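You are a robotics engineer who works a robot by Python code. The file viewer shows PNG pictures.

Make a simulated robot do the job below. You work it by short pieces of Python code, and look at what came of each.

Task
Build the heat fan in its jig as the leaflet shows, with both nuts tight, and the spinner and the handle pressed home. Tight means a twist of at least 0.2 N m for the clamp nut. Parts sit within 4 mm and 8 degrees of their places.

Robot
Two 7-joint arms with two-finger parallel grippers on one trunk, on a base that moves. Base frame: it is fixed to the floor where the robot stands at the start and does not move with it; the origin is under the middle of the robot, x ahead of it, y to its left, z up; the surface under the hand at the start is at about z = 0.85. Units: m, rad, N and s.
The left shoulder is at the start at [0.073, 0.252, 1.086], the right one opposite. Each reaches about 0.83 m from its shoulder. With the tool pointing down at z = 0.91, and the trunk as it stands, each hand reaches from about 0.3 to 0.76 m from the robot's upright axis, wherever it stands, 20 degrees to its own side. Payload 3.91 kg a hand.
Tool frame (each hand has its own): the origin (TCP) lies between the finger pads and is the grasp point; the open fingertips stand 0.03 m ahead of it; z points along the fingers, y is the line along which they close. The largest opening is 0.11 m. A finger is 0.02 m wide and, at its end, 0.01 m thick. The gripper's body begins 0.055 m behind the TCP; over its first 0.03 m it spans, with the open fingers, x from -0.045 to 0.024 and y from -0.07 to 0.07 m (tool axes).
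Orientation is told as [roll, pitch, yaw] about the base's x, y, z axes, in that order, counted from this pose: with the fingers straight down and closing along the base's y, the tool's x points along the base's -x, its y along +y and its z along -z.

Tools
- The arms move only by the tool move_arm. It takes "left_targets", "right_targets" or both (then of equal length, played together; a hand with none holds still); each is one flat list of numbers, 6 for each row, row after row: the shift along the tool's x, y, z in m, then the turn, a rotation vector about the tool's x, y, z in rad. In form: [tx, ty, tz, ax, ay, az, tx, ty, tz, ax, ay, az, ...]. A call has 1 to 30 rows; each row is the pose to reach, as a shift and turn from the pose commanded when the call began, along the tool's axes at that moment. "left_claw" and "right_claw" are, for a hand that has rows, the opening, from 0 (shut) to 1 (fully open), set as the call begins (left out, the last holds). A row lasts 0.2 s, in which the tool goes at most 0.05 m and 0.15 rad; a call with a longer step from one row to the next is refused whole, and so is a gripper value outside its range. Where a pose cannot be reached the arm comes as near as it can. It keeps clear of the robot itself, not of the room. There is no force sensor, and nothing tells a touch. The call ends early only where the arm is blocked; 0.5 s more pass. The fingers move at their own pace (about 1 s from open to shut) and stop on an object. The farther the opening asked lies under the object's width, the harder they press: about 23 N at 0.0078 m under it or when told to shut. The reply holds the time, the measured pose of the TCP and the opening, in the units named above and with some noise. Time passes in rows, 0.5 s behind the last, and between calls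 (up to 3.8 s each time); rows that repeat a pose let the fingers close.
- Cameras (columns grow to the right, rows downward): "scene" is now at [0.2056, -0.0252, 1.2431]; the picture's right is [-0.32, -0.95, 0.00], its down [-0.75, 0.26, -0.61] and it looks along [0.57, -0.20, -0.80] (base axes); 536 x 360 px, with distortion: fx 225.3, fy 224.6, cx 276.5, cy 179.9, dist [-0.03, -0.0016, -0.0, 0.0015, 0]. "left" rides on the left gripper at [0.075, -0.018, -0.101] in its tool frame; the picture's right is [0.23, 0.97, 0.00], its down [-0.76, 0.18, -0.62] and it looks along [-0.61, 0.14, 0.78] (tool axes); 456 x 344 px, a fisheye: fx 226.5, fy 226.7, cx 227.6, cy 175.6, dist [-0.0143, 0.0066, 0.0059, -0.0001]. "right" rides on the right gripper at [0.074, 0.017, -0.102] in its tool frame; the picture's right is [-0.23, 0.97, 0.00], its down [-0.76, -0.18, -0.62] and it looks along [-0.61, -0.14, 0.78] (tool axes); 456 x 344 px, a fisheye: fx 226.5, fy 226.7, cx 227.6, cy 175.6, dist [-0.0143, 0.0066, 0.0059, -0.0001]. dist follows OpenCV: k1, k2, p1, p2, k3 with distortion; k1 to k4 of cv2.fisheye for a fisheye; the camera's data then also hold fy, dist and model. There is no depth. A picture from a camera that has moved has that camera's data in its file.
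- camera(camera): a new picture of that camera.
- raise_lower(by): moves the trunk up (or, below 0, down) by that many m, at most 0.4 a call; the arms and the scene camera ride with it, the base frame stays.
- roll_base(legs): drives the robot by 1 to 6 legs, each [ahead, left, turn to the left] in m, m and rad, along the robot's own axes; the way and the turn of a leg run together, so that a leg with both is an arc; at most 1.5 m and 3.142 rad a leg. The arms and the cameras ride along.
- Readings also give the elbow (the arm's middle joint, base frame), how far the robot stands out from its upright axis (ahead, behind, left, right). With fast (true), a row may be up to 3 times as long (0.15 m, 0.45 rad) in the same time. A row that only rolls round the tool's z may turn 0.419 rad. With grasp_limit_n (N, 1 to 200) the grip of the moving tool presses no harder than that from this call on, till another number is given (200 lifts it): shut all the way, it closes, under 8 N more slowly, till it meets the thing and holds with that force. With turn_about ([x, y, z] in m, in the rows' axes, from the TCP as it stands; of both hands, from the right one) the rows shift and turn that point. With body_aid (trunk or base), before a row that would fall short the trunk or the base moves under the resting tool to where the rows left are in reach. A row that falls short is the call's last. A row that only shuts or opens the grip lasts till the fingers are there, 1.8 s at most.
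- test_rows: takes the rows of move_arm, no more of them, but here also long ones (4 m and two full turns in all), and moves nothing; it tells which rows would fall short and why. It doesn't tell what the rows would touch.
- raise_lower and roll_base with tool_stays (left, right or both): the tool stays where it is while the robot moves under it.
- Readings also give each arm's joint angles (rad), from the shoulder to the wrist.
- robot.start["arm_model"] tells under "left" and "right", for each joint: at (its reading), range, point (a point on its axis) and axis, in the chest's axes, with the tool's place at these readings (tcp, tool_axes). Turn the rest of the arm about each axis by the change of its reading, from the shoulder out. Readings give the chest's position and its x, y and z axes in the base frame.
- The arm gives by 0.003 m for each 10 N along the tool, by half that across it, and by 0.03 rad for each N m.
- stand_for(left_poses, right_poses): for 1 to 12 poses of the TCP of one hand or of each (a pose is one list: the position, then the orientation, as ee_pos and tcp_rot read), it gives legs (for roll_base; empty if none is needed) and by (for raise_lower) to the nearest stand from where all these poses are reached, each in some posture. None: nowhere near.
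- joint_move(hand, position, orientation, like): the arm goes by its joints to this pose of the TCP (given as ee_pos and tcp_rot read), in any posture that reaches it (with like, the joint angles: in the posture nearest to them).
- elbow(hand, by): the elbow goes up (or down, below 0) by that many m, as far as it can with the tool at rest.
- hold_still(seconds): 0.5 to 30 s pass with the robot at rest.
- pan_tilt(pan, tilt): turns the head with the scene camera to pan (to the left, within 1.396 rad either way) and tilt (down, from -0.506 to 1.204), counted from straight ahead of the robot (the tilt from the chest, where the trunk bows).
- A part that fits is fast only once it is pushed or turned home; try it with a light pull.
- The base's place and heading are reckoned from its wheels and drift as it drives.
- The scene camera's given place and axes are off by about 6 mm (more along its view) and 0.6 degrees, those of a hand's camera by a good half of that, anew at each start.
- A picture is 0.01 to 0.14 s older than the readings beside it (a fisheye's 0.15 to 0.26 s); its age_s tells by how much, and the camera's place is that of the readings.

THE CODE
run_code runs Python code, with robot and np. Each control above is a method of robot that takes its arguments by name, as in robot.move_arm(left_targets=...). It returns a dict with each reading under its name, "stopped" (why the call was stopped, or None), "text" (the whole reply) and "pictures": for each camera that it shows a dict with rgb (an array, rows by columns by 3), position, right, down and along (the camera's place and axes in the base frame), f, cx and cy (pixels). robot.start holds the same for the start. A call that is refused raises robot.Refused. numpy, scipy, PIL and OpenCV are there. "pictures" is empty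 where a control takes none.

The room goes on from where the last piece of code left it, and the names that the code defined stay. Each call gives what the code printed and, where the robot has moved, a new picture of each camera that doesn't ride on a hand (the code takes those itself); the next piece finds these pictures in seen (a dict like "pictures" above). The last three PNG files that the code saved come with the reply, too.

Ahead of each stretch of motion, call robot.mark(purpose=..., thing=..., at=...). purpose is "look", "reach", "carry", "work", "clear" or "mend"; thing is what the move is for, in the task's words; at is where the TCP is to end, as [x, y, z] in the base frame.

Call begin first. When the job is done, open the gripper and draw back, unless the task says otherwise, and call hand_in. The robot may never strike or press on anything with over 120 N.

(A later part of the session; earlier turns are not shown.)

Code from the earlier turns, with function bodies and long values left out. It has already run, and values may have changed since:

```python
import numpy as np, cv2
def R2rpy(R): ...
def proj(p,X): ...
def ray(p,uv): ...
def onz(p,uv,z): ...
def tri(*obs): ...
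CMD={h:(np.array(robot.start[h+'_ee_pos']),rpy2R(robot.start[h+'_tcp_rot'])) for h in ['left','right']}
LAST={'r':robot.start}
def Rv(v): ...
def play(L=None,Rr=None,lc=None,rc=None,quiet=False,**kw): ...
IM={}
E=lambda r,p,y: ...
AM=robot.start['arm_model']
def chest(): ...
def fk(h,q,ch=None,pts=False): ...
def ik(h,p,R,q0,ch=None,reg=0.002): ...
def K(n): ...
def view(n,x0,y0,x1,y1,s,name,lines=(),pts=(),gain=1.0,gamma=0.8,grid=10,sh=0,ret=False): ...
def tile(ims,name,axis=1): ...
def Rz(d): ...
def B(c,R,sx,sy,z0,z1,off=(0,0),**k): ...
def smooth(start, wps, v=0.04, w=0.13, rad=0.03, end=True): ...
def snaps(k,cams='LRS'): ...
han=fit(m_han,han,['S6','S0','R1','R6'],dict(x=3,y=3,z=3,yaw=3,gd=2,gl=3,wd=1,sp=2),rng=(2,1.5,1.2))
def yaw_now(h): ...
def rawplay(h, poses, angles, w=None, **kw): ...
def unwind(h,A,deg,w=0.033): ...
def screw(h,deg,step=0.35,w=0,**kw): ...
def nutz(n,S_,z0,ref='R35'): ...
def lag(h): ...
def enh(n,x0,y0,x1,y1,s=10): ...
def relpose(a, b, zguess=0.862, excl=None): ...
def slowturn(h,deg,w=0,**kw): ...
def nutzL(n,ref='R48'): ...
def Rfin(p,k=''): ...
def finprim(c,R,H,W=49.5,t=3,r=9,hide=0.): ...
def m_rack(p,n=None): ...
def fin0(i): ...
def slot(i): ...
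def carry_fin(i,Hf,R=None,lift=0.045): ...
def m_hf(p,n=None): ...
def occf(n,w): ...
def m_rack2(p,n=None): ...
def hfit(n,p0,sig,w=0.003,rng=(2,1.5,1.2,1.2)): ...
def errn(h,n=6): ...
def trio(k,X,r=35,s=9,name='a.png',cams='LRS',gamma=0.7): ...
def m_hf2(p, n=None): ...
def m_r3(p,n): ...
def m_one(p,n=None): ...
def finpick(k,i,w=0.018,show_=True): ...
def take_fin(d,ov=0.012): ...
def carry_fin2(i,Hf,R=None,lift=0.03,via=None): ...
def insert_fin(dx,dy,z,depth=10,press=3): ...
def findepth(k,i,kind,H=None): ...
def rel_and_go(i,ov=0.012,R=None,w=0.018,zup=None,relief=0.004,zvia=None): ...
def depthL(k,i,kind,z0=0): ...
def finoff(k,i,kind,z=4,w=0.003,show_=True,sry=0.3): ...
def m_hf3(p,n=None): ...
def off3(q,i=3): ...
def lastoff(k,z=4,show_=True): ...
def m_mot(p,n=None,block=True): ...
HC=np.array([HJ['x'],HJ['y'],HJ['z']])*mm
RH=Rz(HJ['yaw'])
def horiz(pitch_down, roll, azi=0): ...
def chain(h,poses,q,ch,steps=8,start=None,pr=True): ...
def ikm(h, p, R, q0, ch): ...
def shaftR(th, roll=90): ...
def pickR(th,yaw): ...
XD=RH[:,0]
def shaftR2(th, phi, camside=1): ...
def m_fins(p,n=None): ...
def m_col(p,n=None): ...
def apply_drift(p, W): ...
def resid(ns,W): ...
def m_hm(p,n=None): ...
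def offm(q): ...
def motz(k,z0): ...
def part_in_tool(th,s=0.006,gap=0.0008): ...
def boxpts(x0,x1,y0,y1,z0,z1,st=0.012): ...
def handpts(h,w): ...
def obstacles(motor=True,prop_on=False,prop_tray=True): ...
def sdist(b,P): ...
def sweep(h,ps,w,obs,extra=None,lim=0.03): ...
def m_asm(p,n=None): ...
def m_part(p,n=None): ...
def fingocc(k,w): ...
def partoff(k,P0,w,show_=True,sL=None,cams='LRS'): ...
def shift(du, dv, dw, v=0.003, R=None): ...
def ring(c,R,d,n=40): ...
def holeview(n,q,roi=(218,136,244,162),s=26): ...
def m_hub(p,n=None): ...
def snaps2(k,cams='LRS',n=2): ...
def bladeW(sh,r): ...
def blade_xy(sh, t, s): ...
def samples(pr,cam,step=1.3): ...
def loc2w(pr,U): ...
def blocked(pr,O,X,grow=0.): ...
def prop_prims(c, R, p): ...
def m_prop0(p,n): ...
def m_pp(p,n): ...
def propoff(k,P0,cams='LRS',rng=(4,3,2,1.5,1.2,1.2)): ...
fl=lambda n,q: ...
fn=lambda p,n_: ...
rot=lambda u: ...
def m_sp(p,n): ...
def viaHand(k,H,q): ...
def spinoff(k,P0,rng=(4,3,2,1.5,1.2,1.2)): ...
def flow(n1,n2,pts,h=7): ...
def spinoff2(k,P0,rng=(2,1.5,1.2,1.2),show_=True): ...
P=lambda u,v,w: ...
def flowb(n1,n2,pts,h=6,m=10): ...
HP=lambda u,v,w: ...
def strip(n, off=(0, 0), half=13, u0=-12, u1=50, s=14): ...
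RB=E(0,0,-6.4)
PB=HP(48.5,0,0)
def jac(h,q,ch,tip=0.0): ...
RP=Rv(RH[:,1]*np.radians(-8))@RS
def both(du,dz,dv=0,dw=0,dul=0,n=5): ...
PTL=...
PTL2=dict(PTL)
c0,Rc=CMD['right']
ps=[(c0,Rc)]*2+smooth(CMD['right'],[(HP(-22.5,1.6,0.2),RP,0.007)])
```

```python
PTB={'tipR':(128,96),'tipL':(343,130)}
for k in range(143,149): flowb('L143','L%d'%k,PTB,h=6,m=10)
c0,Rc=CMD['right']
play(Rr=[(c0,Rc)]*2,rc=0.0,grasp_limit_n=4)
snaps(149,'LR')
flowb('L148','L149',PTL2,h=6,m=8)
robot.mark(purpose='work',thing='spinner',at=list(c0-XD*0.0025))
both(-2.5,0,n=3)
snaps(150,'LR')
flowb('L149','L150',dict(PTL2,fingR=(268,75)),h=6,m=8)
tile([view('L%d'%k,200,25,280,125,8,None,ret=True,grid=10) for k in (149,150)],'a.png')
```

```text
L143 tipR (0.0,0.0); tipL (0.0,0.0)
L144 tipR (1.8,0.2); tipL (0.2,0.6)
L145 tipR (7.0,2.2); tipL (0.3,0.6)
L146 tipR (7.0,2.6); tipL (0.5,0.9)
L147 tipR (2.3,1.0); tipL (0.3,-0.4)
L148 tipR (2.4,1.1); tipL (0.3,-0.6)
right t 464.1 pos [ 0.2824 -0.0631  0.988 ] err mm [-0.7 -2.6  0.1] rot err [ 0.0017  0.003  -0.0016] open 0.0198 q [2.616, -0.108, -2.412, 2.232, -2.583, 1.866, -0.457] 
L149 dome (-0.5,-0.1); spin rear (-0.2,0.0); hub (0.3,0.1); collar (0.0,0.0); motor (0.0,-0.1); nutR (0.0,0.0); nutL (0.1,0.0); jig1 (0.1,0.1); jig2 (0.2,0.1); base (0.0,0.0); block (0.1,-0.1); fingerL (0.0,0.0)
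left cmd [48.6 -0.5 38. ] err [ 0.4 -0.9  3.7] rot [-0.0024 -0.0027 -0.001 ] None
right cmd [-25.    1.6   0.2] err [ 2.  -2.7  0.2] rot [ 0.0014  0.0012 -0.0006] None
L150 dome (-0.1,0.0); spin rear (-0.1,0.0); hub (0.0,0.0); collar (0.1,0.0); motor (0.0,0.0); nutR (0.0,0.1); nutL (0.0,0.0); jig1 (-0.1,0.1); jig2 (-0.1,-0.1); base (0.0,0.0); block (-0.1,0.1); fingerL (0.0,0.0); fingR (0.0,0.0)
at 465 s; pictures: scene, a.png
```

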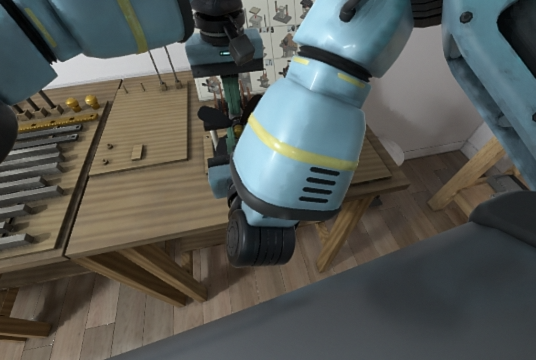

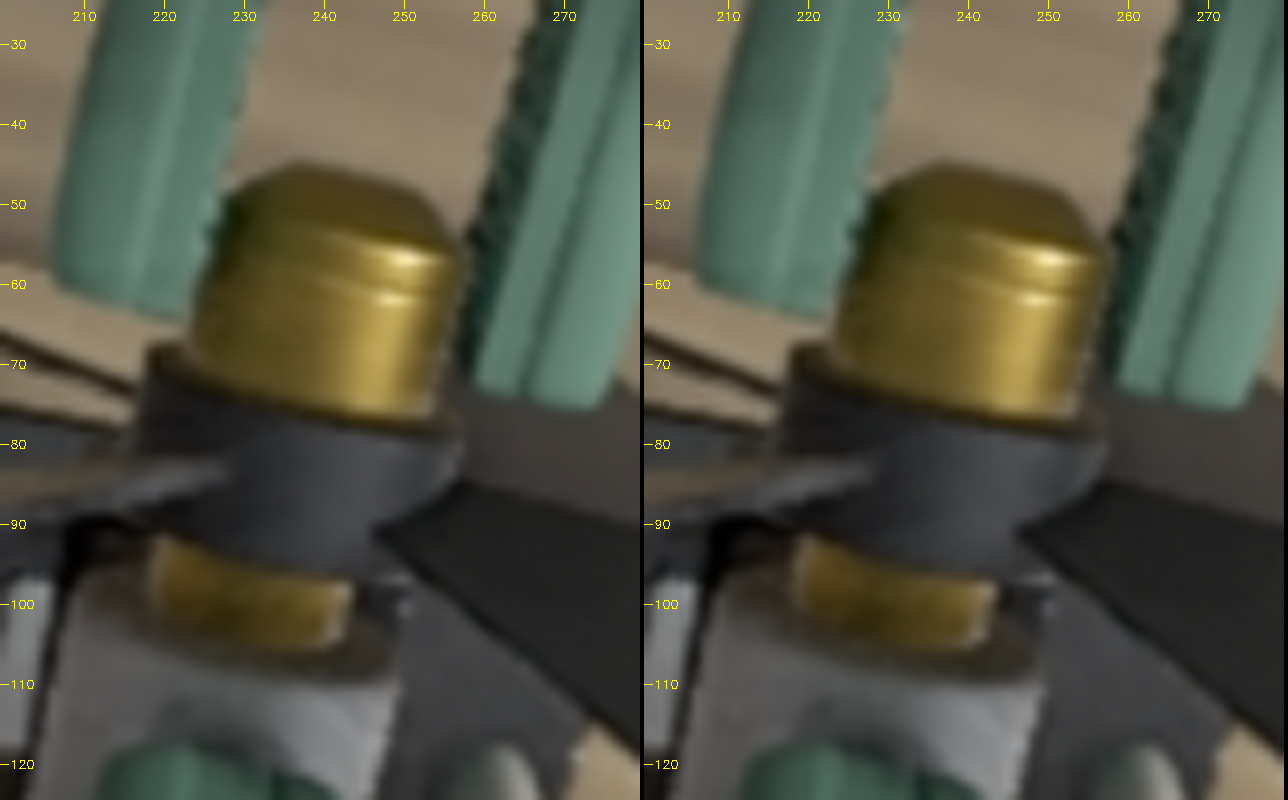

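```python
robot.mark(purpose='clear',thing='spinner',at=list(CMD['right'][0]))
c0,Rc=CMD['right']
play(Rr=[(c0,Rc)]*2,rc=0.029/0.11,grasp_limit_n=200)
snaps(151,'LR')
flowb('L150','L151',PTL2,h=6,m=8)
flowb('L148','L151',{'fingR':(272,75),'fingL':(213,61)},h=6,m=8)
tile([view('L%d'%k,200,25,285,125,8,None,ret=True,grid=10) for k in (148,151)],'a.png')
```

```text
right t 466.0 pos [ 0.2807 -0.0631  0.9882] err mm [ 0.1 -2.9  0.3] rot err [ 0.0015  0.001  -0.0026] open 0.0288 q [2.616, -0.11, -2.409, 2.236, -2.578, 1.873, -0.457] 
L151 dome (0.4,0.1); spin rear (0.2,0.1); hub (-0.1,0.0); collar (0.0,0.0); motor (0.0,0.0); nutR (0.0,0.0); nutL (0.0,0.0); jig1 (0.0,0.1); jig2 (0.0,-0.1); base (0.0,0.0); block (0.0,-0.1); fingerL (0.0,0.0)
L151 fingR (0.9,-3.2); fingL (0.3,-0.3)
at 466 s; pictures: scene, a.png
```

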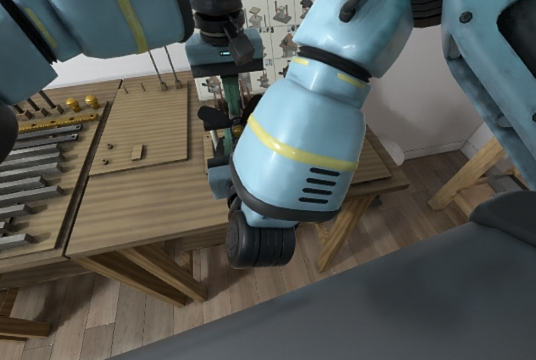

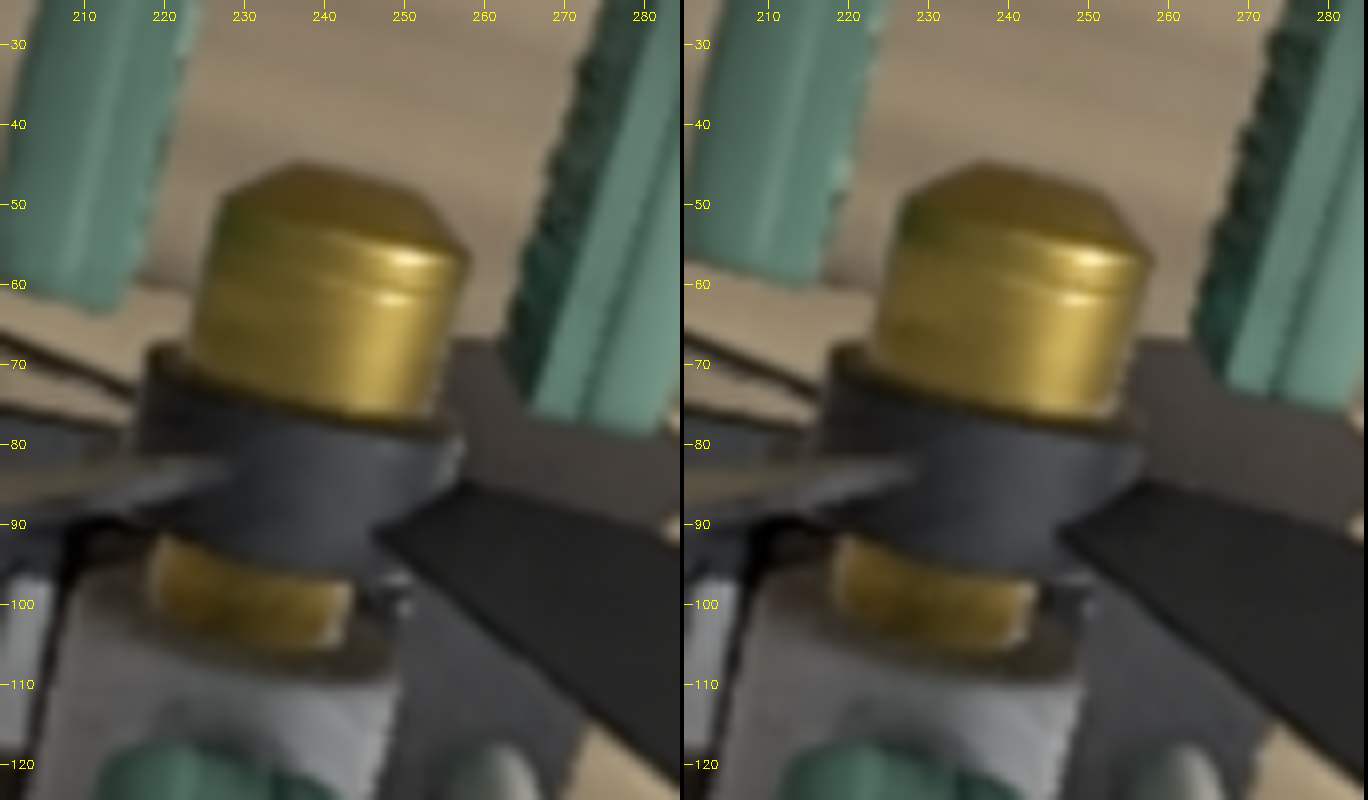

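```python
r=LAST['r']; print(r['stands out'],r['robot x, y, heading'],r['trunk travel left (down, up)'],r['chest position'],r['chest axes'])
print(robot.start['stands out'],robot.start['chest position'],robot.start['chest axes'])
print({k:round(float(v),1) for k,v in han.items()})
print(np.array(AM['left']['range']).T)
G=np.array([0.741,0.076,0.996]); HH=HC+RH@np.array([0.0388,0,0]); HH[2]=1.080
def rpy(R): return [float(x) for x in R2rpy(R)]
for yaw in (-90,90):
  for pit in (0,15,25,35):
    Rg=Rz(-5.5)@E(0,-pit,0)@Rz(yaw); Rg=Rz(-5.5)@Rv(np.radians([0,-pit,0]))@E(0,0,yaw)
    pg=G-Rg[:,2]*0.020; ph=HH-Rg[:,2]*0.020
    s=robot.stand_for(left_poses=[list(pg)+rpy(Rg),list(pg+[0,0,0.03])+rpy(Rg),list(ph)+rpy(Rg),list(ph+[0,0,0.03])+rpy(Rg)])
    print(yaw,pit,np.round(Rg[:,2],2),np.round(Rg[:,0],2),{k:v for k,v in s.items() if k in('legs','by')} if s else None)
```

```text
[0.615, 0.301, 0.314, 0.313] [-0.2188, -0.0011, -0.001] [-0.373, 0.142] [-0.1596, -0.0008, 1.1168] [[0.8727, 0.0005, -0.4883], [-0.0006, 1.0, -0.0001], [0.4883, 0.0004, 0.8727]]
[0.53, 0.306, 0.452, 0.512] [0.0559, 0.0007, 1.0964] [[0.8595, 0.0, -0.5112], [0.0, 1.0, 0.0], [0.5112, 0.0, 0.8595]]
{'x': 741.0, 'y': 76.0, 'z': 996.0, 'yaw': -5.5, 'gd': 15.0, 'gl': 29.7, 'wd': 5.1, 'L': 115.0, 'sp': 23.9}
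[[-1.1519 -0.4014 -2.5656  0.0349 -2.8623 -2.0071 -3.002 ]
 [ 2.9671  2.5656  2.5656  2.5133  2.8623  2.0071  3.002 ]]
-90 0 [-0. -0. -1.] [ 0.1  1.  -0. ] {'legs': [[0.3, 0.0, 0.0], [0.0, 0.0, -0.524]], 'by': 0.1}
-90 15 [ 0.26 -0.03 -0.97] [ 0.1  1.  -0. ] {'legs': [[0.225, 0.0, 0.0], [0.0, 0.0, -0.524]], 'by': 0.0}
-90 25 [ 0.42 -0.04 -0.91] [ 0.1  1.  -0. ] {'legs': [[0.225, 0.075, 0.0], [0.0, 0.0, -0.524]], 'by': 0.0}
-90 35 [ 0.57 -0.06 -0.82] [ 0.1  1.  -0. ] {'legs': [[0.225, 0.0, 0.0], [0.0, 0.0, -0.262]], 'by': 0.0}
90 0 [ 0.  0. -1.] [-0.1 -1.  -0. ] {'legs': [[0.3, 0.0, 0.0], [0.0, 0.0, -0.524]], 'by': 0.1}
90 15 [ 0.26 -0.02 -0.97] [-0.1 -1.  -0. ] {'legs': [[0.225, 0.0, 0.0], [0.0, 0.0, -0.524]], 'by': 0.0}
90 25 [ 0.42 -0.04 -0.91] [-0.1 -1.  -0. ] {'legs': [[0.225, 0.075, 0.0], [0.0, 0.0, -0.524]], 'by': 0.0}
90 35 [ 0.57 -0.05 -0.82] [-0.1 -1.  -0. ] {'legs': [[0.225, 0.0, 0.0], [0.0, 0.0, -0.262]], 'by': 0.0}
at 466 s; pictures: scene
```

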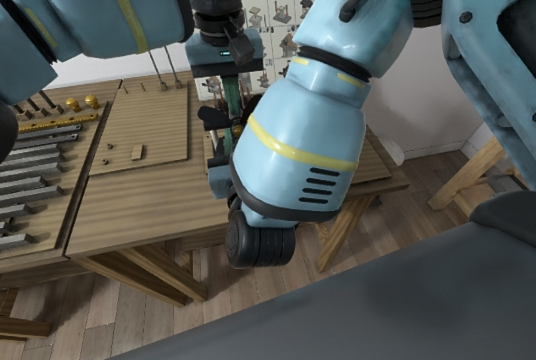

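```python
Sk=[k for k in IM if k[0]=='S']; print(Sk[:6],Sk[-3:])
o=[]
for k in IM:
    try:
        p=K(k); C=np.array([0.73,0.03,1.05]); uv=proj(p,C)[0]; d=np.linalg.norm(C-p['position']); H,W=p['rgb'].shape[:2]
        if k[0]!='S' and (C-p['position'])@p['along']>0 and 50<uv[0]<W-50 and 30<uv[1]<210: o.append((round(float(d),3),k,np.round(uv).tolist()))
    except Exception as e: pass
print(sorted(o)[:40])
tile([view('S98',120,0,340,130,4,None,ret=True,grid=20),view('R130',60,0,400,200,3,None,ret=True,grid=20)],'a.png')
```

```text
['S0', 'S1', 'S2', 'S3', 'S4', 'S5'] ['S133', 'S138', 'S141']
[(0.305, 'R1', [396.0, 138.0]), (0.551, 'R111', [298.0, 100.0]), (0.552, 'R104', [299.0, 101.0]), (0.567, 'R124', [297.0, 98.0]), (0.567, 'R148', [293.0, 75.0]), (0.568, 'R149', [293.0, 76.0]), (0.568, 'R150', [293.0, 76.0]), (0.569, 'R110', [296.0, 100.0]), (0.57, 'R128', [297.0, 99.0]), (0.57, 'R134', [296.0, 99.0]), (0.57, 'R135', [296.0, 99.0]), (0.57, 'R151', [293.0, 76.0]), (0.571, 'R125', [297.0, 99.0]), (0.572, 'R123', [297.0, 99.0]), (0.572, 'R140', [300.0, 118.0]), (0.572, 'R141', [300.0, 118.0]), (0.573, 'R126', [297.0, 99.0]), (0.573, 'R132', [295.0, 91.0]), (0.573, 'R139', [296.0, 99.0]), (0.574, 'R136', [297.0, 99.0]), (0.574, 'R137', [296.0, 99.0]), (0.574, 'R138', [296.0, 99.0]), (0.575, 'R109', [295.0, 99.0]), (0.576, 'R131', [295.0, 93.0]), (0.578, 'R103', [296.0, 100.0]), (0.578, 'R127', [296.0, 99.0]), (0.579, 'R144', [291.0, 75.0]), (0.579, 'R145', [291.0, 75.0]), (0.58, 'R102', [295.0, 100.0]), (0.58, 'R117', [295.0, 98.0]), (0.58, 'R122', [296.0, 99.0]), (0.58, 'R146', [291.0, 76.0]), (0.581, 'R108', [294.0, 99.0]), (0.581, 'R116', [295.0, 98.0]), (0.581, 'R118', [296.0, 99.0]), (0.582, 'R101', [295.0, 100.0]), (0.582, 'R115', [295.0, 99.0]), (0.582, 'R120',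 [295.0, 98.0]), (0.582, 'R121', [296.0, 99.0]), (0.583, 'R119', [295.0, 98.0])]
at 466 s; pictures: a.png
```

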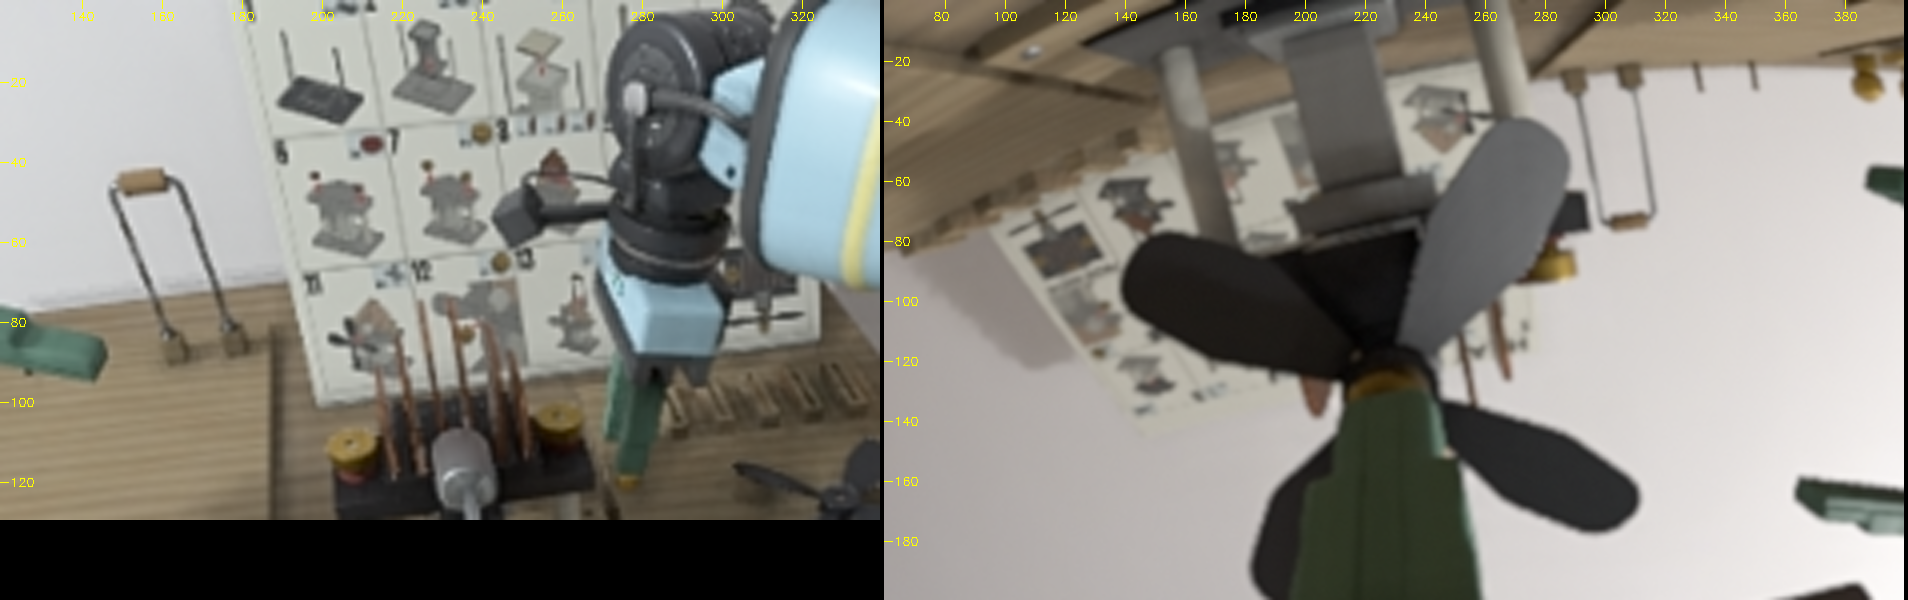

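```python
BL=onz(K('S98'),np.array([198.5,101.]),0.85); BR=onz(K('S98'),np.array([324,84.]),0.85)
TR,e=tri((K('R1'),np.array([60,213.])),(K('R130'),np.array([147,145.]))); print(BL,BR,TR,e)
n_=np.cross(BR-BL,TR-BR); n_/=np.linalg.norm(n_)
def onpl(n,uv):
    p=K(n); d=ray(p,np.array(uv,float)); return p['position']+d*((BL-p['position'])@n_)/(d@n_)
print('TL',onpl('R130',(275,116)),'edge',onpl('S98',(180,0)),onpl('S98',(188,45)),onpl('R1',(365,65)),onpl('R1',(361,150)))
ex=(BL-BR)/np.linalg.norm(BL-BR); ez=np.cross(n_,ex); ez*=np.sign(ez[2]); Hh=(TR-BR)@ez
RLf=np.stack([np.cross(ex,ez),ex,ez],1); LEAF=B((BL+BR)/2,RLf,0.006,np.linalg.norm(BL-BR)+0.006,0,Hh); print(Hh,RLf)
```

```text
[0.6531 0.0014 0.85  ] [ 0.6143 -0.421   0.85  ] [ 0.7394 -0.4197  1.1101] [0.3, 0.1]
TL [ 0.7727 -0.0268  1.1045] edge [ 0.7649 -0.0235  1.0875] [ 0.7193 -0.0131  0.9907] [ 0.7074 -0.0075  0.9649] [ 0.752  -0.0141  1.0589]
0.28833575106942666 [[ 0.8983  0.0914  0.4297]
 [-0.0825  0.9958 -0.0395]
 [-0.4315  0.      0.9021]]
at 466 s; pictures: none, as the robot has not moved
```

```python
ch=chest(); DX=0.219; chN=(ch[0]+[DX,0,0],ch[1]); r=LAST['r']
qL=np.array(r['left_joint angles']); qR=np.array(r['right_joint angles'])
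def RG(yaw0,pit,yaw=90): return Rz(yaw0)@Rv(np.radians([0,-pit,0]))@E(0,0,yaw)
for yaw in (90,-90):
  for pit in (22,26,30):
    Rg=RG(-5.5,pit,yaw); Rh=RG(-6.4,pit,yaw); pg=G-Rg[:,2]*0.021; ph=HH-Rh[:,2]*0.021
    print(yaw,pit)
    pre=pg-Rg[:,2]*0.06
    o=chain('left',[('up',PB+[0,0,0.08],RB),('preroll',pre-[DX,0,0],Rg)],qL,ch)
    chain('left',[('grasp',pg,Rg),('lift',pg+[-0.0,0,0.03],Rg),('high',pg+[-0.1,-0.03,0.11],Rg),('over',ph+[0,0,0.025],Rh),('home',ph,Rh)],o[-1],chN)
```

```text
90 22
  up         [ 2.46 -0.21 -1.58  0.7   1.88 -1.79  0.83] err 0.000 elbow [0.15 0.15 1.22] wrist [ 0.35 -0.07  1.3 ]
  preroll    [ 2.41  0.14 -1.76  0.89  1.68 -1.36  2.22] err 0.000 elbow [0.18 0.27 1.21] wrist [0.42 0.09 1.25]
  grasp      [ 2.31  0.09 -1.78  0.78  1.65 -1.27  2.18] err 0.000 elbow [0.4  0.25 1.18] wrist [0.66 0.08 1.19]
  lift       [ 2.34  0.07 -1.77  0.73  1.67 -1.32  2.14] err 0.000 elbow [0.4  0.24 1.19] wrist [0.66 0.08 1.22]
  high       [ 2.55  0.22 -1.72  1.22  1.72 -1.45  2.47] err 0.000 elbow [0.37 0.29 1.25] wrist [0.56 0.05 1.3 ]
  over       [ 2.95  0.01 -1.85  1.69  2.05 -1.24  3.  ] err 0.000 elbow [0.3  0.23 1.36] wrist [ 0.36 -0.07  1.3 ]
  home       [ 2.97 -0.01 -1.92  1.72  2.07 -1.15  3.  ] err 0.003 elbow [0.29 0.22 1.36] wrist [ 0.36 -0.07  1.28]
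90 26
  up         [ 2.46 -0.21 -1.58  0.7   1.88 -1.79  0.83] err 0.000 elbow [0.15 0.15 1.22] wrist [ 0.35 -0.07  1.3 ]
  preroll    [ 2.42  0.21 -1.77  1.04  1.61 -1.29  2.32] err 0.000 elbow [0.17 0.29 1.21] wrist [0.4  0.09 1.24]
  grasp      [ 2.31  0.15 -1.79  0.91  1.58 -1.21  2.27] err 0.000 elbow [0.4  0.27 1.18] wrist [0.65 0.08 1.19]
  lift       [ 2.35  0.13 -1.77  0.87  1.61 -1.26  2.23] err 0.000 elbow [0.4  0.27 1.19] wrist [0.65 0.08 1.22]
  high       [ 2.56  0.25 -1.72  1.31  1.65 -1.4   2.53] err 0.000 elbow [0.37 0.3  1.25] wrist [0.55 0.05 1.3 ]
  over       [ 2.97  0.01 -1.85  1.71  2.01 -1.21  3.  ] err 0.008 elbow [0.29 0.23 1.36] wrist [ 0.35 -0.07  1.3 ]
  home       [ 2.97 -0.01 -1.91  1.74  2.02 -1.14  3.  ] err 0.012 elbow [0.29 0.22 1.36] wrist [ 0.36 -0.07  1.28]
90 30
  up         [ 2.46 -0.21 -1.58  0.7   1.88 -1.79  0.83] err 0.000 elbow [0.15 0.15 1.22] wrist [ 0.35 -0.07  1.3 ]
  preroll    [ 2.42  0.26 -1.77  1.17  1.53 -1.24  2.42] err 0.000 elbow [0.17 0.31 1.21] wrist [0.39 0.09 1.23]
  grasp      [ 2.32  0.19 -1.8   1.03  1.5  -1.15  2.36] err 0.000 elbow [0.4  0.29 1.18] wrist [0.64 0.09 1.18]
  lift       [ 2.36  0.18 -1.77  0.99  1.53 -1.2   2.32] err 0.000 elbow [0.4  0.28 1.19] wrist [0.64 0.09 1.21]
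  high       [ 2.56  0.28 -1.72  1.39  1.58 -1.36  2.6 ] err 0.000 elbow [0.37 0.31 1.25] wrist [0.54 0.06 1.29]
  over       [ 2.97  0.02 -1.85  1.73  1.97 -1.21  3.  ] err 0.016 elbow [0.29 0.23 1.36] wrist [ 0.35 -0.07  1.3 ]
  home       [ 2.97 -0.01 -1.9   1.75  1.98 -1.14  3.  ] err 0.021 elbow [0.29 0.22 1.36] wrist [ 0.36 -0.07  1.27]
-90 22
  up         [ 2.46 -0.21 -1.58  0.7   1.88 -1.79  0.83] err 0.000 elbow [0.15 0.15 1.22] wrist [ 0.35 -0.07  1.3 ]
  preroll    [ 2.36  0.15 -1.66  0.89  1.59 -1.4  -0.92] err 0.000 elbow [0.18 0.27 1.2 ] wrist [0.42 0.09 1.25]
  grasp      [ 2.27  0.09 -1.69  0.77  1.56 -1.32 -0.97] err 0.000 elbow [0.41 0.25 1.17] wrist [0.66 0.08 1.19]
  lift       [ 2.31  0.07 -1.67  0.72  1.58 -1.36 -1.01] err 0.000 elbow [0.4  0.24 1.18] wrist [0.66 0.08 1.22]
  high       [ 2.49  0.22 -1.62  1.22  1.63 -1.51 -0.67] err 0.000 elbow [0.38 0.29 1.24] wrist [0.56 0.05 1.3 ]
  over       [ 2.63  0.05 -1.52  1.69  1.75 -1.56 -0.03] err 0.000 elbow [0.36 0.24 1.28] wrist [ 0.36 -0.07  1.3 ]
  home       [ 2.6   0.05 -1.56  1.73  1.71 -1.53  0.01] err 0.000 elbow [0.37 0.24 1.27] wrist [ 0.36 -0.07  1.28]
-90 26
  up         [ 2.46 -0.21 -1.58  0.7   1.88 -1.79  0.83] err 0.000 elbow [0.15 0.15 1.22] wrist [ 0.35 -0.07  1.3 ]
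  preroll    [ 2.37  0.21 -1.68  1.04  1.54 -1.34 -0.82] err 0.000 elbow [0.18 0.29 1.2 ] wrist [0.4  0.09 1.24]
  grasp      [ 2.28  0.15 -1.71  0.91  1.51 -1.25 -0.88] err 0.000 elbow [0.4  0.27 1.17] wrist [0.65 0.08 1.19]
  lift       [ 2.32  0.13 -1.69  0.87  1.53 -1.29 -0.91] err 0.000 elbow [0.4  0.27 1.18] wrist [0.65 0.08 1.22]
  high       [ 2.5   0.25 -1.64  1.3   1.59 -1.45 -0.61] err 0.000 elbow [0.38 0.31 1.24] wrist [0.55 0.05 1.3 ]
  over       [ 2.65  0.05 -1.54  1.74  1.69 -1.54  0.01] err 0.000 elbow [0.36 0.24 1.29] wrist [ 0.35 -0.07  1.29]
  home       [ 2.62  0.05 -1.57  1.78  1.65 -1.51  0.05] err 0.000 elbow [0.36 0.24 1.28] wrist [ 0.35 -0.07  1.27]
-90 30
  up         [ 2.46 -0.21 -1.58  0.7   1.88 -1.79  0.83] err 0.000 elbow [0.15 0.15 1.22] wrist [ 0.35 -0.07  1.3 ]
  preroll    [ 2.39  0.26 -1.71  1.16  1.48 -1.28 -0.73] err 0.000 elbow [0.17 0.31 1.2 ] wrist [0.39 0.09 1.23]
  grasp      [ 2.29  0.2  -1.73  1.02  1.45 -1.19 -0.79] err 0.000 elbow [0.4  0.29 1.17] wrist [0.64 0.09 1.18]
  lift       [ 2.33  0.19 -1.71  0.99  1.48 -1.23 -0.83] err 0.000 elbow [0.4  0.28 1.18] wrist [0.64 0.09 1.21]
  high       [ 2.52  0.28 -1.66  1.38  1.53 -1.4  -0.55] err 0.000 elbow [0.38 0.32 1.24] wrist [0.54 0.06 1.29]
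  over       [ 2.67  0.06 -1.55  1.79  1.64 -1.52  0.06] err 0.000 elbow [0.35 0.24 1.29] wrist [ 0.33 -0.07  1.29]
  home       [ 2.64  0.05 -1.59  1.83  1.6  -1.49  0.11] err 0.000 elbow [0.36 0.24 1.28] wrist [ 0.33 -0.07  1.26]
at 466 s; pictures: none, as the robot has not moved
```

```python
for pit in (8,12,15):
    Rg=RG(-5.5,pit,-90); Rh=RG(-6.4,pit,-90); pg=G-Rg[:,2]*0.021; ph=HH-Rh[:,2]*0.021
    print(pit); pre=pg+np.array([-0.03,0,0.04])
    o=chain('left',[('preroll',pre-[DX,0,0],Rg)],qL,ch)
    chain('left',[('grasp',pg,Rg),('lift',pg+[-0.0,0,0.022],Rg),('over',ph+[0,0,0.025],Rh)],o[-1],chN)
def Rcam(yaw,down,roll=0): return Rz(yaw)@Rv(np.radians([0,down-90,0]))@E(0,0,0)@Rv([0,0,np.radians(roll)])
print(np.round(Rcam(-6.4,2),3),np.round(RP,3))
cR=np.array([0.074,0.017,-0.102]); Ax=np.array([[-0.23,0.97,0],[-0.76,-0.18,-0.62],[-0.61,-0.14,0.78]])
LED=HH.copy(); LED[2]=0.9665
for yaw,down,C in ((78,35,(0.485,-0.27,1.025)),(85,38,(0.49,-0.27,1.03)),(70,38,(0.47,-0.25,1.02)),(90,40,(0.51,-0.26,1.02))):
    R=Rcam(yaw,down); t=np.array(C)-R@cR; d=Ax@(R.T@(LED-C)); print(yaw,down,'tcp',np.round(t,3),'tips',np.round(t+R[:,2]*0.03,3),'view deg',np.round(np.degrees(np.arctan2(d[:2],d[2]))),'dist',np.round(np.linalg.norm(d),3))
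    pr=np.array([0.245,-0.25,1.04]); Rm=Rcam(50,30)
    o=chain('right',[('back',HP(-65,0,10),Rcam(0,10)),('preroll',pr,Rm)],qR,ch)
    chain('right',[('cam',t,R)],o[-1],chN)
```

```text
8
  preroll    [ 2.31 -0.18 -1.65  0.19  1.69 -1.63 -1.3 ] err 0.001 elbow [0.17 0.16 1.18] wrist [0.46 0.08 1.24]
  grasp      [ 2.24 -0.17 -1.66  0.19  1.68 -1.51 -1.31] err 0.012 elbow [0.4  0.16 1.16] wrist [0.69 0.08 1.2 ]
  lift       [ 2.27 -0.17 -1.54  0.19  1.57 -1.55 -1.31] err 0.014 elbow [0.39 0.17 1.17] wrist [0.69 0.09 1.22]
  over       [ 2.47 -0.   -1.38  1.49  1.81 -1.76 -0.14] err 0.000 elbow [0.38 0.22 1.24] wrist [ 0.41 -0.08  1.31]
12
  preroll    [ 2.33  0.01 -1.64  0.59  1.67 -1.55 -1.09] err 0.000 elbow [0.18 0.22 1.19] wrist [0.45 0.08 1.24]
  grasp      [ 2.24 -0.18 -1.66  0.19  1.65 -1.48 -1.3 ] err 0.004 elbow [0.4  0.16 1.16] wrist [0.69 0.08 1.2 ]
  lift       [ 2.26 -0.17 -1.54  0.19  1.54 -1.52 -1.3 ] err 0.006 elbow [0.39 0.16 1.17] wrist [0.69 0.08 1.22]
  over       [ 2.49  0.01 -1.39  1.55  1.77 -1.74 -0.11] err 0.000 elbow [0.38 0.23 1.24] wrist [ 0.4  -0.07  1.31]
15
  preroll    [ 2.33  0.07 -1.65  0.73  1.64 -1.5  -1.01] err 0.000 elbow [0.18 0.25 1.19] wrist [0.44 0.08 1.24]
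  grasp      [ 2.25 -0.09 -1.66  0.36  1.63 -1.45 -1.21] err 0.000 elbow [0.4  0.19 1.16] wrist [0.69 0.08 1.2 ]
  lift       [ 2.27 -0.18 -1.65  0.19  1.64 -1.48 -1.3 ] err 0.001 elbow [0.39 0.16 1.17] wrist [0.69 0.08 1.22]
  over       [ 2.59  0.03 -1.5   1.59  1.82 -1.62 -0.1 ] err 0.000 elbow [0.37 0.23 1.27] wrist [ 0.38 -0.07  1.31]
[[-0.034  0.113  0.993]
 [ 0.005  0.994 -0.113]
 [-0.999  0.001 -0.034]] [[-0.035  0.111  0.993]
 [ 0.004  0.994 -0.111]
 [-0.999 -0.    -0.035]]
78 35 tcp [ 0.528 -0.15   1.027] tips [ 0.533 -0.126  1.01 ] view deg [ 31. -28.] dist 0.204
  back       [ 2.69 -0.05 -2.31  2.41 -2.55  1.79 -0.49] err 0.000 elbow [ 0.14 -0.22  1.28] wrist [ 0.05 -0.06  1.03]
  preroll    [ 2.97  1.46 -2.39  2.38 -1.6   0.51 -3.  ] err 0.028 elbow [-0.09 -0.58  1.14] wrist [ 0.13 -0.36  1.13]
  cam        [ 2.83  0.75 -2.57  1.89 -2.86 -0.52 -1.73] err 0.051 elbow [ 0.28 -0.47  1.26] wrist [ 0.5  -0.3   1.12]
85 38 tcp [ 0.518 -0.146  1.026] tips [ 0.52  -0.123  1.007] view deg [ 25. -24.] dist 0.207
  back       [ 2.69 -0.05 -2.31  2.41 -2.55  1.79 -0.49] err 0.000 elbow [ 0.14 -0.22  1.28] wrist [ 0.05 -0.06  1.03]
  preroll    [ 2.97  1.46 -2.39  2.38 -1.6   0.51 -3.  ] err 0.028 elbow [-0.09 -0.58  1.14] wrist [ 0.13 -0.36  1.13]
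  cam        [ 2.9   0.77 -2.57  2.2  -1.66  0.   -3.  ] err 0.072 elbow [ 0.27 -0.47  1.27] wrist [ 0.42 -0.26  1.11]
70 38 tcp [ 0.529 -0.138  1.016] tips [ 0.537 -0.115  0.997] view deg [ 35. -28.] dist 0.181
  back       [ 2.69 -0.05 -2.31  2.41 -2.55  1.79 -0.49] err 0.000 elbow [ 0.14 -0.22  1.28] wrist [ 0.05 -0.06  1.03]
  preroll    [ 2.97  1.46 -2.39  2.38 -1.6   0.51 -3.  ] err 0.028 elbow [-0.09 -0.58  1.14] wrist [ 0.13 -0.36  1.13]
  cam        [ 2.6   0.93 -2.14  2.14 -1.57  0.38 -3.  ] err 0.035 elbow [ 0.28 -0.5   1.2 ] wrist [ 0.44 -0.25  1.13]
90 40 tcp [ 0.527 -0.134  1.011] tips [ 0.527 -0.111  0.992] view deg [ 27. -20.] dist 0.201
  back       [ 2.69 -0.05 -2.31  2.41 -2.55  1.79 -0.49] err 0.000 elbow [ 0.14 -0.22  1.28] wrist [ 0.05 -0.06  1.03]
  preroll    [ 2.97  1.46 -2.39  2.38 -1.6   0.51 -3.  ] err 0.028 elbow [-0.09 -0.58  1.14] wrist [ 0.13 -0.36  1.13]
  cam        [ 2.77  0.62 -2.57  1.76 -2.86 -0.71 -1.82] err 0.069 elbow [ 0.31 -0.43  1.26] wrist [ 0.53 -0.28  1.11]
at 466 s; pictures: none, as the robot has not moved
```

```python
def viewang(R,C,X):
    d=Ax@(R.T@(X-C)); return np.round(np.degrees(np.arctan2(d[:2],d[2]))),round(float(np.linalg.norm(d)),3)
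obs=obstacles(prop_tray=False,prop_on=True); obs['leaf']=LEAF; obs['rack']=B(np.array([0.53,-0.31,0.861]),RH,0.07,0.24,0,0.025)
obs['handle']=B(LED,RH,0.016,0.056,0,0.15)
for yaw,roll,C in ((20,62,(0.475,-0.265,1.035)),(15,60,(0.46,-0.26,1.035)),(25,55,(0.485,-0.26,1.045)),(10,60,(0.45,-0.25,1.03)),(30,60,(0.50,-0.27,1.035))):
    R=Rz(yaw)@E(roll,0,0); C=np.array(C); t=C-R@cR; print(yaw,roll,'tcp',np.round(t,3),'tips',np.round(t+R[:,2]*0.03,3),viewang(R,C,LED))
    pr=np.array([0.26,-0.25,1.03]); Rm=Rz(yaw*0.5)@E(40,-10,0)
    o=chain('right',[('back',HP(-62,0,8),Rcam(-6,12)),('preroll',pr,Rm)],qR,ch)
    chain('right',[('cam',t,R)],o[-1],chN)
    sweep('right',[(t,R)],0.03,obs,lim=0.07)
```

```text
20 62 tcp [ 0.517 -0.163  0.972] tips [ 0.508 -0.138  0.958] (array([ 11., -32.]), 0.2)
  back       [ 2.66 -0.05 -2.26  2.35 -2.43  1.82 -0.51] err 0.000 elbow [ 0.15 -0.21  1.27] wrist [ 0.06 -0.04  1.04]
  preroll    [ 2.69  1.14 -2.12  1.9  -0.74  1.07 -2.87] err 0.000 elbow [-0.   -0.55  1.19] wrist [ 0.26 -0.37  1.17]
  cam        [ 1.91  0.86 -1.45  1.53 -0.62  1.29 -3.  ] err 0.000 elbow [ 0.31 -0.49  1.07] wrist [ 0.57 -0.32  1.06]
1 rows; body-rack 50 mm (row 0), fingers-ledge 53 mm (row 0), fingers-handle 54 mm (row 0), body-leaf 57 mm (row 0), fingers-rack 58 mm (row 0)
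15 60 tcp [ 0.511 -0.164  0.969] tips [ 0.504 -0.139  0.954] (array([ 13., -33.]), 0.194)
  back       [ 2.66 -0.05 -2.26  2.35 -2.43  1.82 -0.51] err 0.000 elbow [ 0.15 -0.21  1.27] wrist [ 0.06 -0.04  1.04]
  preroll    [ 2.7   1.16 -2.13  1.92 -0.76  1.05 -2.82] err 0.000 elbow [-0.   -0.55  1.19] wrist [ 0.25 -0.37  1.17]
  cam        [ 2.05  0.92 -1.65  1.63 -0.56  1.13 -3.  ] err 0.000 elbow [ 0.3 -0.5  1.1] wrist [ 0.55 -0.32  1.06]
1 rows; fingers-ledge 49 mm (row 0), body-rack 50 mm (row 0), fingers-handle 52 mm (row 0), fingers-rack 56 mm (row 0), fingers-head 67 mm (row 0)
25 55 tcp [ 0.521 -0.162  0.972] tips [ 0.511 -0.14   0.955] (array([ 16., -31.]), 0.202)
  back       [ 2.66 -0.05 -2.26  2.35 -2.43  1.82 -0.51] err 0.000 elbow [ 0.15 -0.21  1.27] wrist [ 0.06 -0.04  1.04]
  preroll    [ 2.68  1.13 -2.12  1.88 -0.72  1.1  -2.92] err 0.000 elbow [ 0.   -0.54  1.19] wrist [ 0.26 -0.37  1.17]
  cam        [ 1.98  0.81 -1.49  1.48 -0.7   1.37 -3.  ] err 0.000 elbow [ 0.33 -0.47  1.08] wrist [ 0.59 -0.3   1.08]
1 rows; fingers-ledge 53 mm (row 0), fingers-rack 56 mm (row 0), body-leaf 56 mm (row 0), fingers-handle 56 mm (row 0), body-rack 61 mm (row 0)
10 60 tcp [ 0.509 -0.159  0.964] tips [ 0.505 -0.133  0.949] (array([ 13., -35.]), 0.182)
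  back       [ 2.66 -0.05 -2.26  2.35 -2.43  1.82 -0.51] err 0.000 elbow [ 0.15 -0.21  1.27] wrist [ 0.06 -0.04  1.04]
  preroll    [ 2.72  1.17 -2.14  1.94 -0.79  1.02 -2.77] err 0.000 elbow [-0.01 -0.55  1.19] wrist [ 0.25 -0.37  1.17]
  cam        [ 2.14  0.94 -1.8   1.7  -0.5   0.98 -3.  ] err 0.000 elbow [ 0.3  -0.51  1.11] wrist [ 0.54 -0.32  1.06]
1 rows; body-rack 45 mm (row 0), fingers-ledge 48 mm (row 0), fingers-handle 51 mm (row 0), fingers-rack 52 mm (row 0), fingers-table 65 mm (row 0), fingers-head 68 mm (row 0), fingers-jig 68 mm (row 0)
30 60 tcp [ 0.524 -0.164  0.969] tips [ 0.511 -0.141  0.954] (array([ 15., -29.]), 0.211)
  back       [ 2.66 -0.05 -2.26  2.35 -2.43  1.82 -0.51] err 0.000 elbow [ 0.15 -0.21  1.27] wrist [ 0.06 -0.04  1.04]
  preroll    [ 2.67  1.12 -2.12  1.86 -0.7   1.13 -2.97] err 0.000 elbow [ 0.01 -0.54  1.19] wrist [ 0.27 -0.37  1.17]
  cam        [ 1.76  0.72 -1.18  1.37 -0.8   1.58 -3.  ] err 0.000 elbow [ 0.34 -0.45  1.03] wrist [ 0.61 -0.31  1.06]
1 rows; body-leaf 26 mm (row 0), body-rack 50 mm (row 0), fingers-rack 54 mm (row 0), fingers-ledge 56 mm (row 0), fingers-handle 59 mm (row 0)
at 466 s; pictures: none, as the robot has not moved
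```

```python
seed=np.array([2.3,0.9,-1.9,1.7,-0.6,1.0,-0.7]); cands=[]
for yaw in (70,80,90,100):
  for down in (25,35):
    for roll in (-90,-60,-30,0,30,60,90):
      for C in ((0.51,-0.25,1.03),(0.53,-0.25,1.03),(0.55,-0.24,1.03)):
        R=Rcam(yaw,down,roll); C=np.array(C); t=C-R@cR; va,d=viewang(R,C,LED)
        if abs(va[0])>22 or not -32<va[1]<-3: continue
        hp=handpts('right',0.11); X=t+np.concatenate(list(hp.values()))@R.T; cl=min(sdist(b,X).min() for b in obs.values())
        hp=handpts('right',0.0); X=t+np.concatenate(list(hp.values()))@R.T; cl0=min(sdist(b,X).min() for b in obs.values())
        cands.append((round(cl0*1e3),round(cl*1e3),yaw,down,roll,tuple(C),va,d))
cands.sort(key=lambda a:-a[0])
for c in cands[:14]:
    R=Rcam(*c[2:5]); t=np.array(c[5])-R@cR; q,e1,e2=ik('right',t,R,seed,chN,reg=0.01); print(c[:5],np.array(c[5]),c[6:],np.round(R[:,0],2),np.round(q,2),round(e1,4))
```

```text
(47, 6, 90, 35, -30) [ 0.53 -0.25  1.03] (array([ 22., -17.]), 0.203) [ 0.5  -0.5  -0.71] [ 2.84  0.69 -2.53  1.85  0.12  0.69  0.98] 0.0
(43, -4, 100, 35, 0) [ 0.51 -0.25  1.03] (array([ 17., -26.]), 0.195) [ 0.1  -0.56 -0.82] [ 2.83  0.61 -2.57  1.75  0.19  0.89  1.35] 0.0
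(42, 11, 100, 35, -30) [ 0.55 -0.24  1.03] (array([ 19., -17.]), 0.205) [ 0.58 -0.4  -0.71] [ 2.74  0.68 -2.42  1.75  0.01  0.88  0.97] 0.0
(40, 15, 80, 35, -60) [ 0.53 -0.25  1.03] (array([16., -4.]), 0.203) [ 0.8  -0.43 -0.41] [ 2.87  0.77 -2.55  2.02  0.05  0.45  0.57] 0.0
(36, 18, 90, 35, -60) [ 0.55 -0.24  1.03] (array([13., -6.]), 0.205) [ 0.87 -0.29 -0.41] [ 2.74  0.8  -2.41  1.91 -0.11  0.65  0.61] 0.0
(35, 11, 90, 25, -60) [ 0.55 -0.24  1.03] (array([ 20., -11.]), 0.205) [ 0.87 -0.21 -0.45] [ 2.62  0.9  -2.25  1.91 -0.06  0.67  0.54] 0.0
(28, 0, 90, 25, -30) [ 0.51 -0.25  1.03] (array([ 21., -28.]), 0.195) [ 0.5  -0.37 -0.79] [ 2.79  0.84 -2.43  1.93  0.15  0.69  0.93] 0.0
(28, 3, 90, 35, -30) [ 0.51 -0.25  1.03] (array([ 17., -18.]), 0.195) [ 0.5  -0.5  -0.71] [ 2.89  0.71 -2.57  1.94  0.13  0.66  0.96] 0.0
(23, 11, 100, 25, -30) [ 0.53 -0.25  1.03] (array([ 17., -28.]), 0.203) [ 0.56 -0.27 -0.79] [ 2.69  0.83 -2.33  1.81  0.05  0.9   0.93] 0.0
(23, 10, 100, 35, -30) [ 0.53 -0.25  1.03] (array([ 13., -18.]), 0.203) [ 0.58 -0.4  -0.71] [ 2.79  0.73 -2.46  1.83  0.01  0.85  0.96] 0.0
(22, 20, 90, 25, -90) [ 0.55 -0.24  1.03] (array([ 4., -6.]), 0.205) [ 1. -0. -0.] [ 2.45  1.02 -2.11  1.97 -0.27  0.66  0.11] 0.0
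(20, 4, 80, 25, -60) [ 0.51 -0.25  1.03] (array([ 19., -13.]), 0.195) [ 0.82 -0.36 -0.45] [ 2.79  0.94 -2.42  2.1   0.05  0.42  0.52] 0.0
(20, 6, 80, 35, -60) [ 0.51 -0.25  1.03] (array([12., -7.]), 0.195) [ 0.8  -0.43 -0.41] [ 2.9   0.8  -2.57  2.1   0.02  0.41  0.6 ] 0.0
(20, -4, 100, 35, -90) [ 0.55 -0.24  1.03] (array([ -8., -12.]), 0.205) [0.99 0.17 0.  ] [ 2.5   0.99 -2.15  1.93 -0.42  0.86  0.15] 0.0
at 466 s; pictures: none, as the robot has not moved
```

```python
RC=Rcam(90,35,-35); CC=np.array([0.535,-0.25,1.03]); TC=CC-RC@cR; print(TC,viewang(RC,CC,LED))
prR=TC+np.array([-DX,-0.085,0.015])
qa,_,_=ik('right',HP(-58,-2,4),Rcam(-6.4,6),qR,ch,reg=0.01); qb,e1,_=ik('right',prR,RC,np.array([2.6,0.95,-2.3,1.85,-0.2,0.8,0.7]),ch,reg=0.01); print(np.round(qa,2),np.round(qb,2),e1)
d0=CMD['right'][0]-fk('right',qR,ch)[0]; print(d0)
jp=[]
for u in np.linspace(0,1,13):
    p,R,P=fk('right',qa+(qb-qa)*u,ch,pts=True); jp.append((p,R)); print(round(u,2),np.round(p,3),np.round(R[:,2],2),np.round(R[:,0],2),'elbow',np.round(P[3],2))
obs2={k:v for k,v in obs.items() if k!='handle'}
_=CMD['left']; CMD['left']=(np.array([0.45,0.08,1.12]),RB); sweep('right',jp,0.02,obs2,lim=0.05); CMD['left']=_
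```

```text
[ 0.5067 -0.126   1.0292] (array([ 21., -15.]), 0.206)
[ 2.63 -0.1  -2.32  2.33 -2.49  1.91 -0.45] [ 2.82  0.95 -2.44  1.79 -0.19  0.91  1.06] 6.120861243535098e-06
[-0.0003  0.0023 -0.0003]
0.0 [ 0.247 -0.06   0.992] [ 0.99 -0.11 -0.1 ] [-0.1   0.01 -0.99] elbow [ 0.15 -0.2   1.26]
0.08 [ 0.265 -0.108  0.982] [ 0.92 -0.32 -0.22] [-0.17  0.18 -0.97] elbow [ 0.15 -0.23  1.27]
0.17 [ 0.27  -0.152  0.97 ] [ 0.79 -0.5  -0.35] [-0.17  0.38 -0.91] elbow [ 0.15 -0.26  1.27]
0.25 [ 0.265 -0.19   0.958] [ 0.61 -0.62 -0.49] [-0.08  0.57 -0.82] elbow [ 0.14 -0.29  1.28]
0.33 [ 0.252 -0.218  0.947] [ 0.41 -0.66 -0.63] [ 0.08  0.71 -0.7 ] elbow [ 0.14 -0.31  1.28]
0.42 [ 0.237 -0.234  0.937] [ 0.19 -0.62 -0.76] [ 0.29  0.78 -0.56] elbow [ 0.13 -0.34  1.28]
0.5 [ 0.222 -0.238  0.932] [-0.01 -0.5  -0.87] [ 0.52  0.74 -0.43] elbow [ 0.12 -0.37  1.28]
0.58 [ 0.212 -0.233  0.932] [-0.16 -0.31 -0.94] [ 0.74  0.59 -0.32] elbow [ 0.11 -0.4   1.27]
0.67 [ 0.209 -0.221  0.94 ] [-0.26 -0.07 -0.96] [ 0.89  0.36 -0.27] elbow [ 0.09 -0.42  1.27]
0.75 [ 0.216 -0.209  0.956] [-0.29  0.19 -0.94] [ 0.96  0.09 -0.28] elbow [ 0.08 -0.45  1.26]
0.83 [ 0.233 -0.199  0.98 ] [-0.26  0.44 -0.86] [ 0.92 -0.17 -0.36] elbow [ 0.06 -0.47  1.25]
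0.92 [ 0.257 -0.199  1.01 ] [-0.15  0.66 -0.73] [ 0.78 -0.38 -0.5 ] elbow [ 0.05 -0.49  1.24]
1.0 [ 0.288 -0.211  1.044] [ 0.    0.82 -0.57] [ 0.57 -0.47 -0.67] elbow [ 0.03 -0.51  1.23]
13 rows; cam-propon -8 mm (row 6), fingers-propon 7 mm (row 2), body-propon 13 mm (row 4), cam-shaft 22 mm (row 5), fingers-shaft 28 mm (row 0), fingers-boss 34 mm (row 1), fingers-table 35 mm (row 6), fingers-motor 37 mm (row 1), cam-table 37 mm (row 1), fingers-block 38 mm (row 4), cam-motor 39 mm (row 6), body-shaft 39 mm (row 2), cam-boss 42 mm (row 5), cam-head 46 mm (row 7)
at 466 s; pictures: none, as the robot has not moved
```

```python
seed=np.array([2.3,0.9,-1.9,1.7,-0.6,1.2,-2.3]); cands=[]
for yaw in (80,90,100,110):
  for down in (0,8,16,25):
    for roll in (110,130,150,170):
      for C in ((0.48,-0.26,1.05),(0.50,-0.26,1.05),(0.52,-0.255,1.05),(0.50,-0.25,1.07)):
        R=Rcam(yaw,down,roll); C=np.array(C); t=C-R@cR; va,d=viewang(R,C,LED)
        if abs(va[0])>28 or not -32<va[1]<-8: continue
        hp=handpts('right',0.0); X=t+np.concatenate(list(hp.values()))@R.T; cl0=min(sdist(b,X).min() for b in obs.values())
        cands.append((round(cl0*1e3),0,yaw,down,roll,tuple(C),va,d))
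cands.sort(key=lambda a:-a[0])
for c in cands[:14]:
    R=Rcam(*c[2:5]); t=np.array(c[5])-R@cR; q,e1,e2=ik('right',t,R,seed,chN,reg=0.01); print(c[:5],np.array(c[5]),c[6:],np.round(t,3),np.round(q,2),round(e1,4))
```

```text
(55, 0, 80, 8, 170) [ 0.5  -0.25  1.07] (array([-25., -12.]), 0.208) [ 0.512 -0.16   0.981] [ 2.03  1.11 -1.81  1.89  0.03  0.59 -2.01] 0.0
(54, 0, 80, 16, 170) [ 0.5  -0.25  1.07] (array([-26., -20.]), 0.208) [ 0.51  -0.173  0.969] [ 2.16  1.12 -1.93  1.9  -0.14  0.59 -1.85] 0.0
(54, 0, 80, 25, 170) [ 0.5  -0.25  1.07] (array([-28., -29.]), 0.208) [ 0.507 -0.19   0.958] [ 2.31  1.12 -2.07  1.91 -0.33  0.6  -1.66] 0.0
(54, 0, 90, 25, 170) [ 0.5  -0.25  1.07] (array([-19., -31.]), 0.208) [ 0.496 -0.19   0.958] [ 2.27  1.08 -2.02  1.83 -0.31  0.8  -1.74] 0.0
(47, 0, 90, 16, 170) [ 0.5  -0.25  1.07] (array([-17., -22.]), 0.208) [ 0.496 -0.173  0.969] [ 2.16  1.08 -1.93  1.82 -0.14  0.79 -1.88] 0.0
(43, 0, 90, 8, 170) [ 0.5  -0.25  1.07] (array([-16., -14.]), 0.208) [ 0.496 -0.159  0.981] [ 2.06  1.07 -1.85  1.82  0.    0.8  -2.01] 0.0
(43, 0, 110, 16, 110) [ 0.5  -0.25  1.07] (array([-13., -31.]), 0.208) [ 0.53  -0.147  1.002] [ 2.02  0.81 -1.63  1.43 -0.29  1.27 -2.83] 0.0
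(41, 0, 80, 0, 170) [ 0.48 -0.26  1.05] (array([-20., -11.]), 0.202) [ 0.494 -0.159  0.974] [ 1.88  1.13 -1.73  1.92  0.22  0.63 -2.25] 0.0
(41, 0, 80, 8, 170) [ 0.48 -0.26  1.05] (array([-21., -19.]), 0.202) [ 0.492 -0.17   0.961] [ 1.99  1.16 -1.83  1.93  0.05  0.6  -2.09] 0.0
(41, 0, 100, 0, 110) [ 0.48 -0.26  1.05] (array([-24., -27.]), 0.202) [ 0.525 -0.149  1.009] [ 1.85  0.91 -1.52  1.56 -0.07  1.09 -2.95] 0.0
(41, 0, 100, 0, 130) [ 0.5  -0.25  1.07] (array([-26., -18.]), 0.208) [ 0.527 -0.142  1.009] [ 1.9   0.89 -1.6   1.55 -0.02  1.08 -2.64] 0.0
(40, 0, 90, 0, 150) [ 0.5  -0.25  1.07] (array([-26., -13.]), 0.208) [ 0.522 -0.148  0.997] [ 1.91  0.99 -1.67  1.71  0.07  0.86 -2.39] 0.0
(40, 0, 100, 8, 150) [ 0.5  -0.25  1.07] (array([-15., -19.]), 0.208) [ 0.506 -0.157  0.984] [ 2.01  0.96 -1.76  1.64 -0.08  1.03 -2.3 ] 0.0
(40, 0, 110, 0, 110) [ 0.48 -0.26  1.05] (array([-17., -19.]), 0.202) [ 0.505 -0.142  1.009] [ 1.87  0.86 -1.55  1.51 -0.08  1.26 -2.95] 0.0
at 466 s; pictures: none, as the robot has not moved
```

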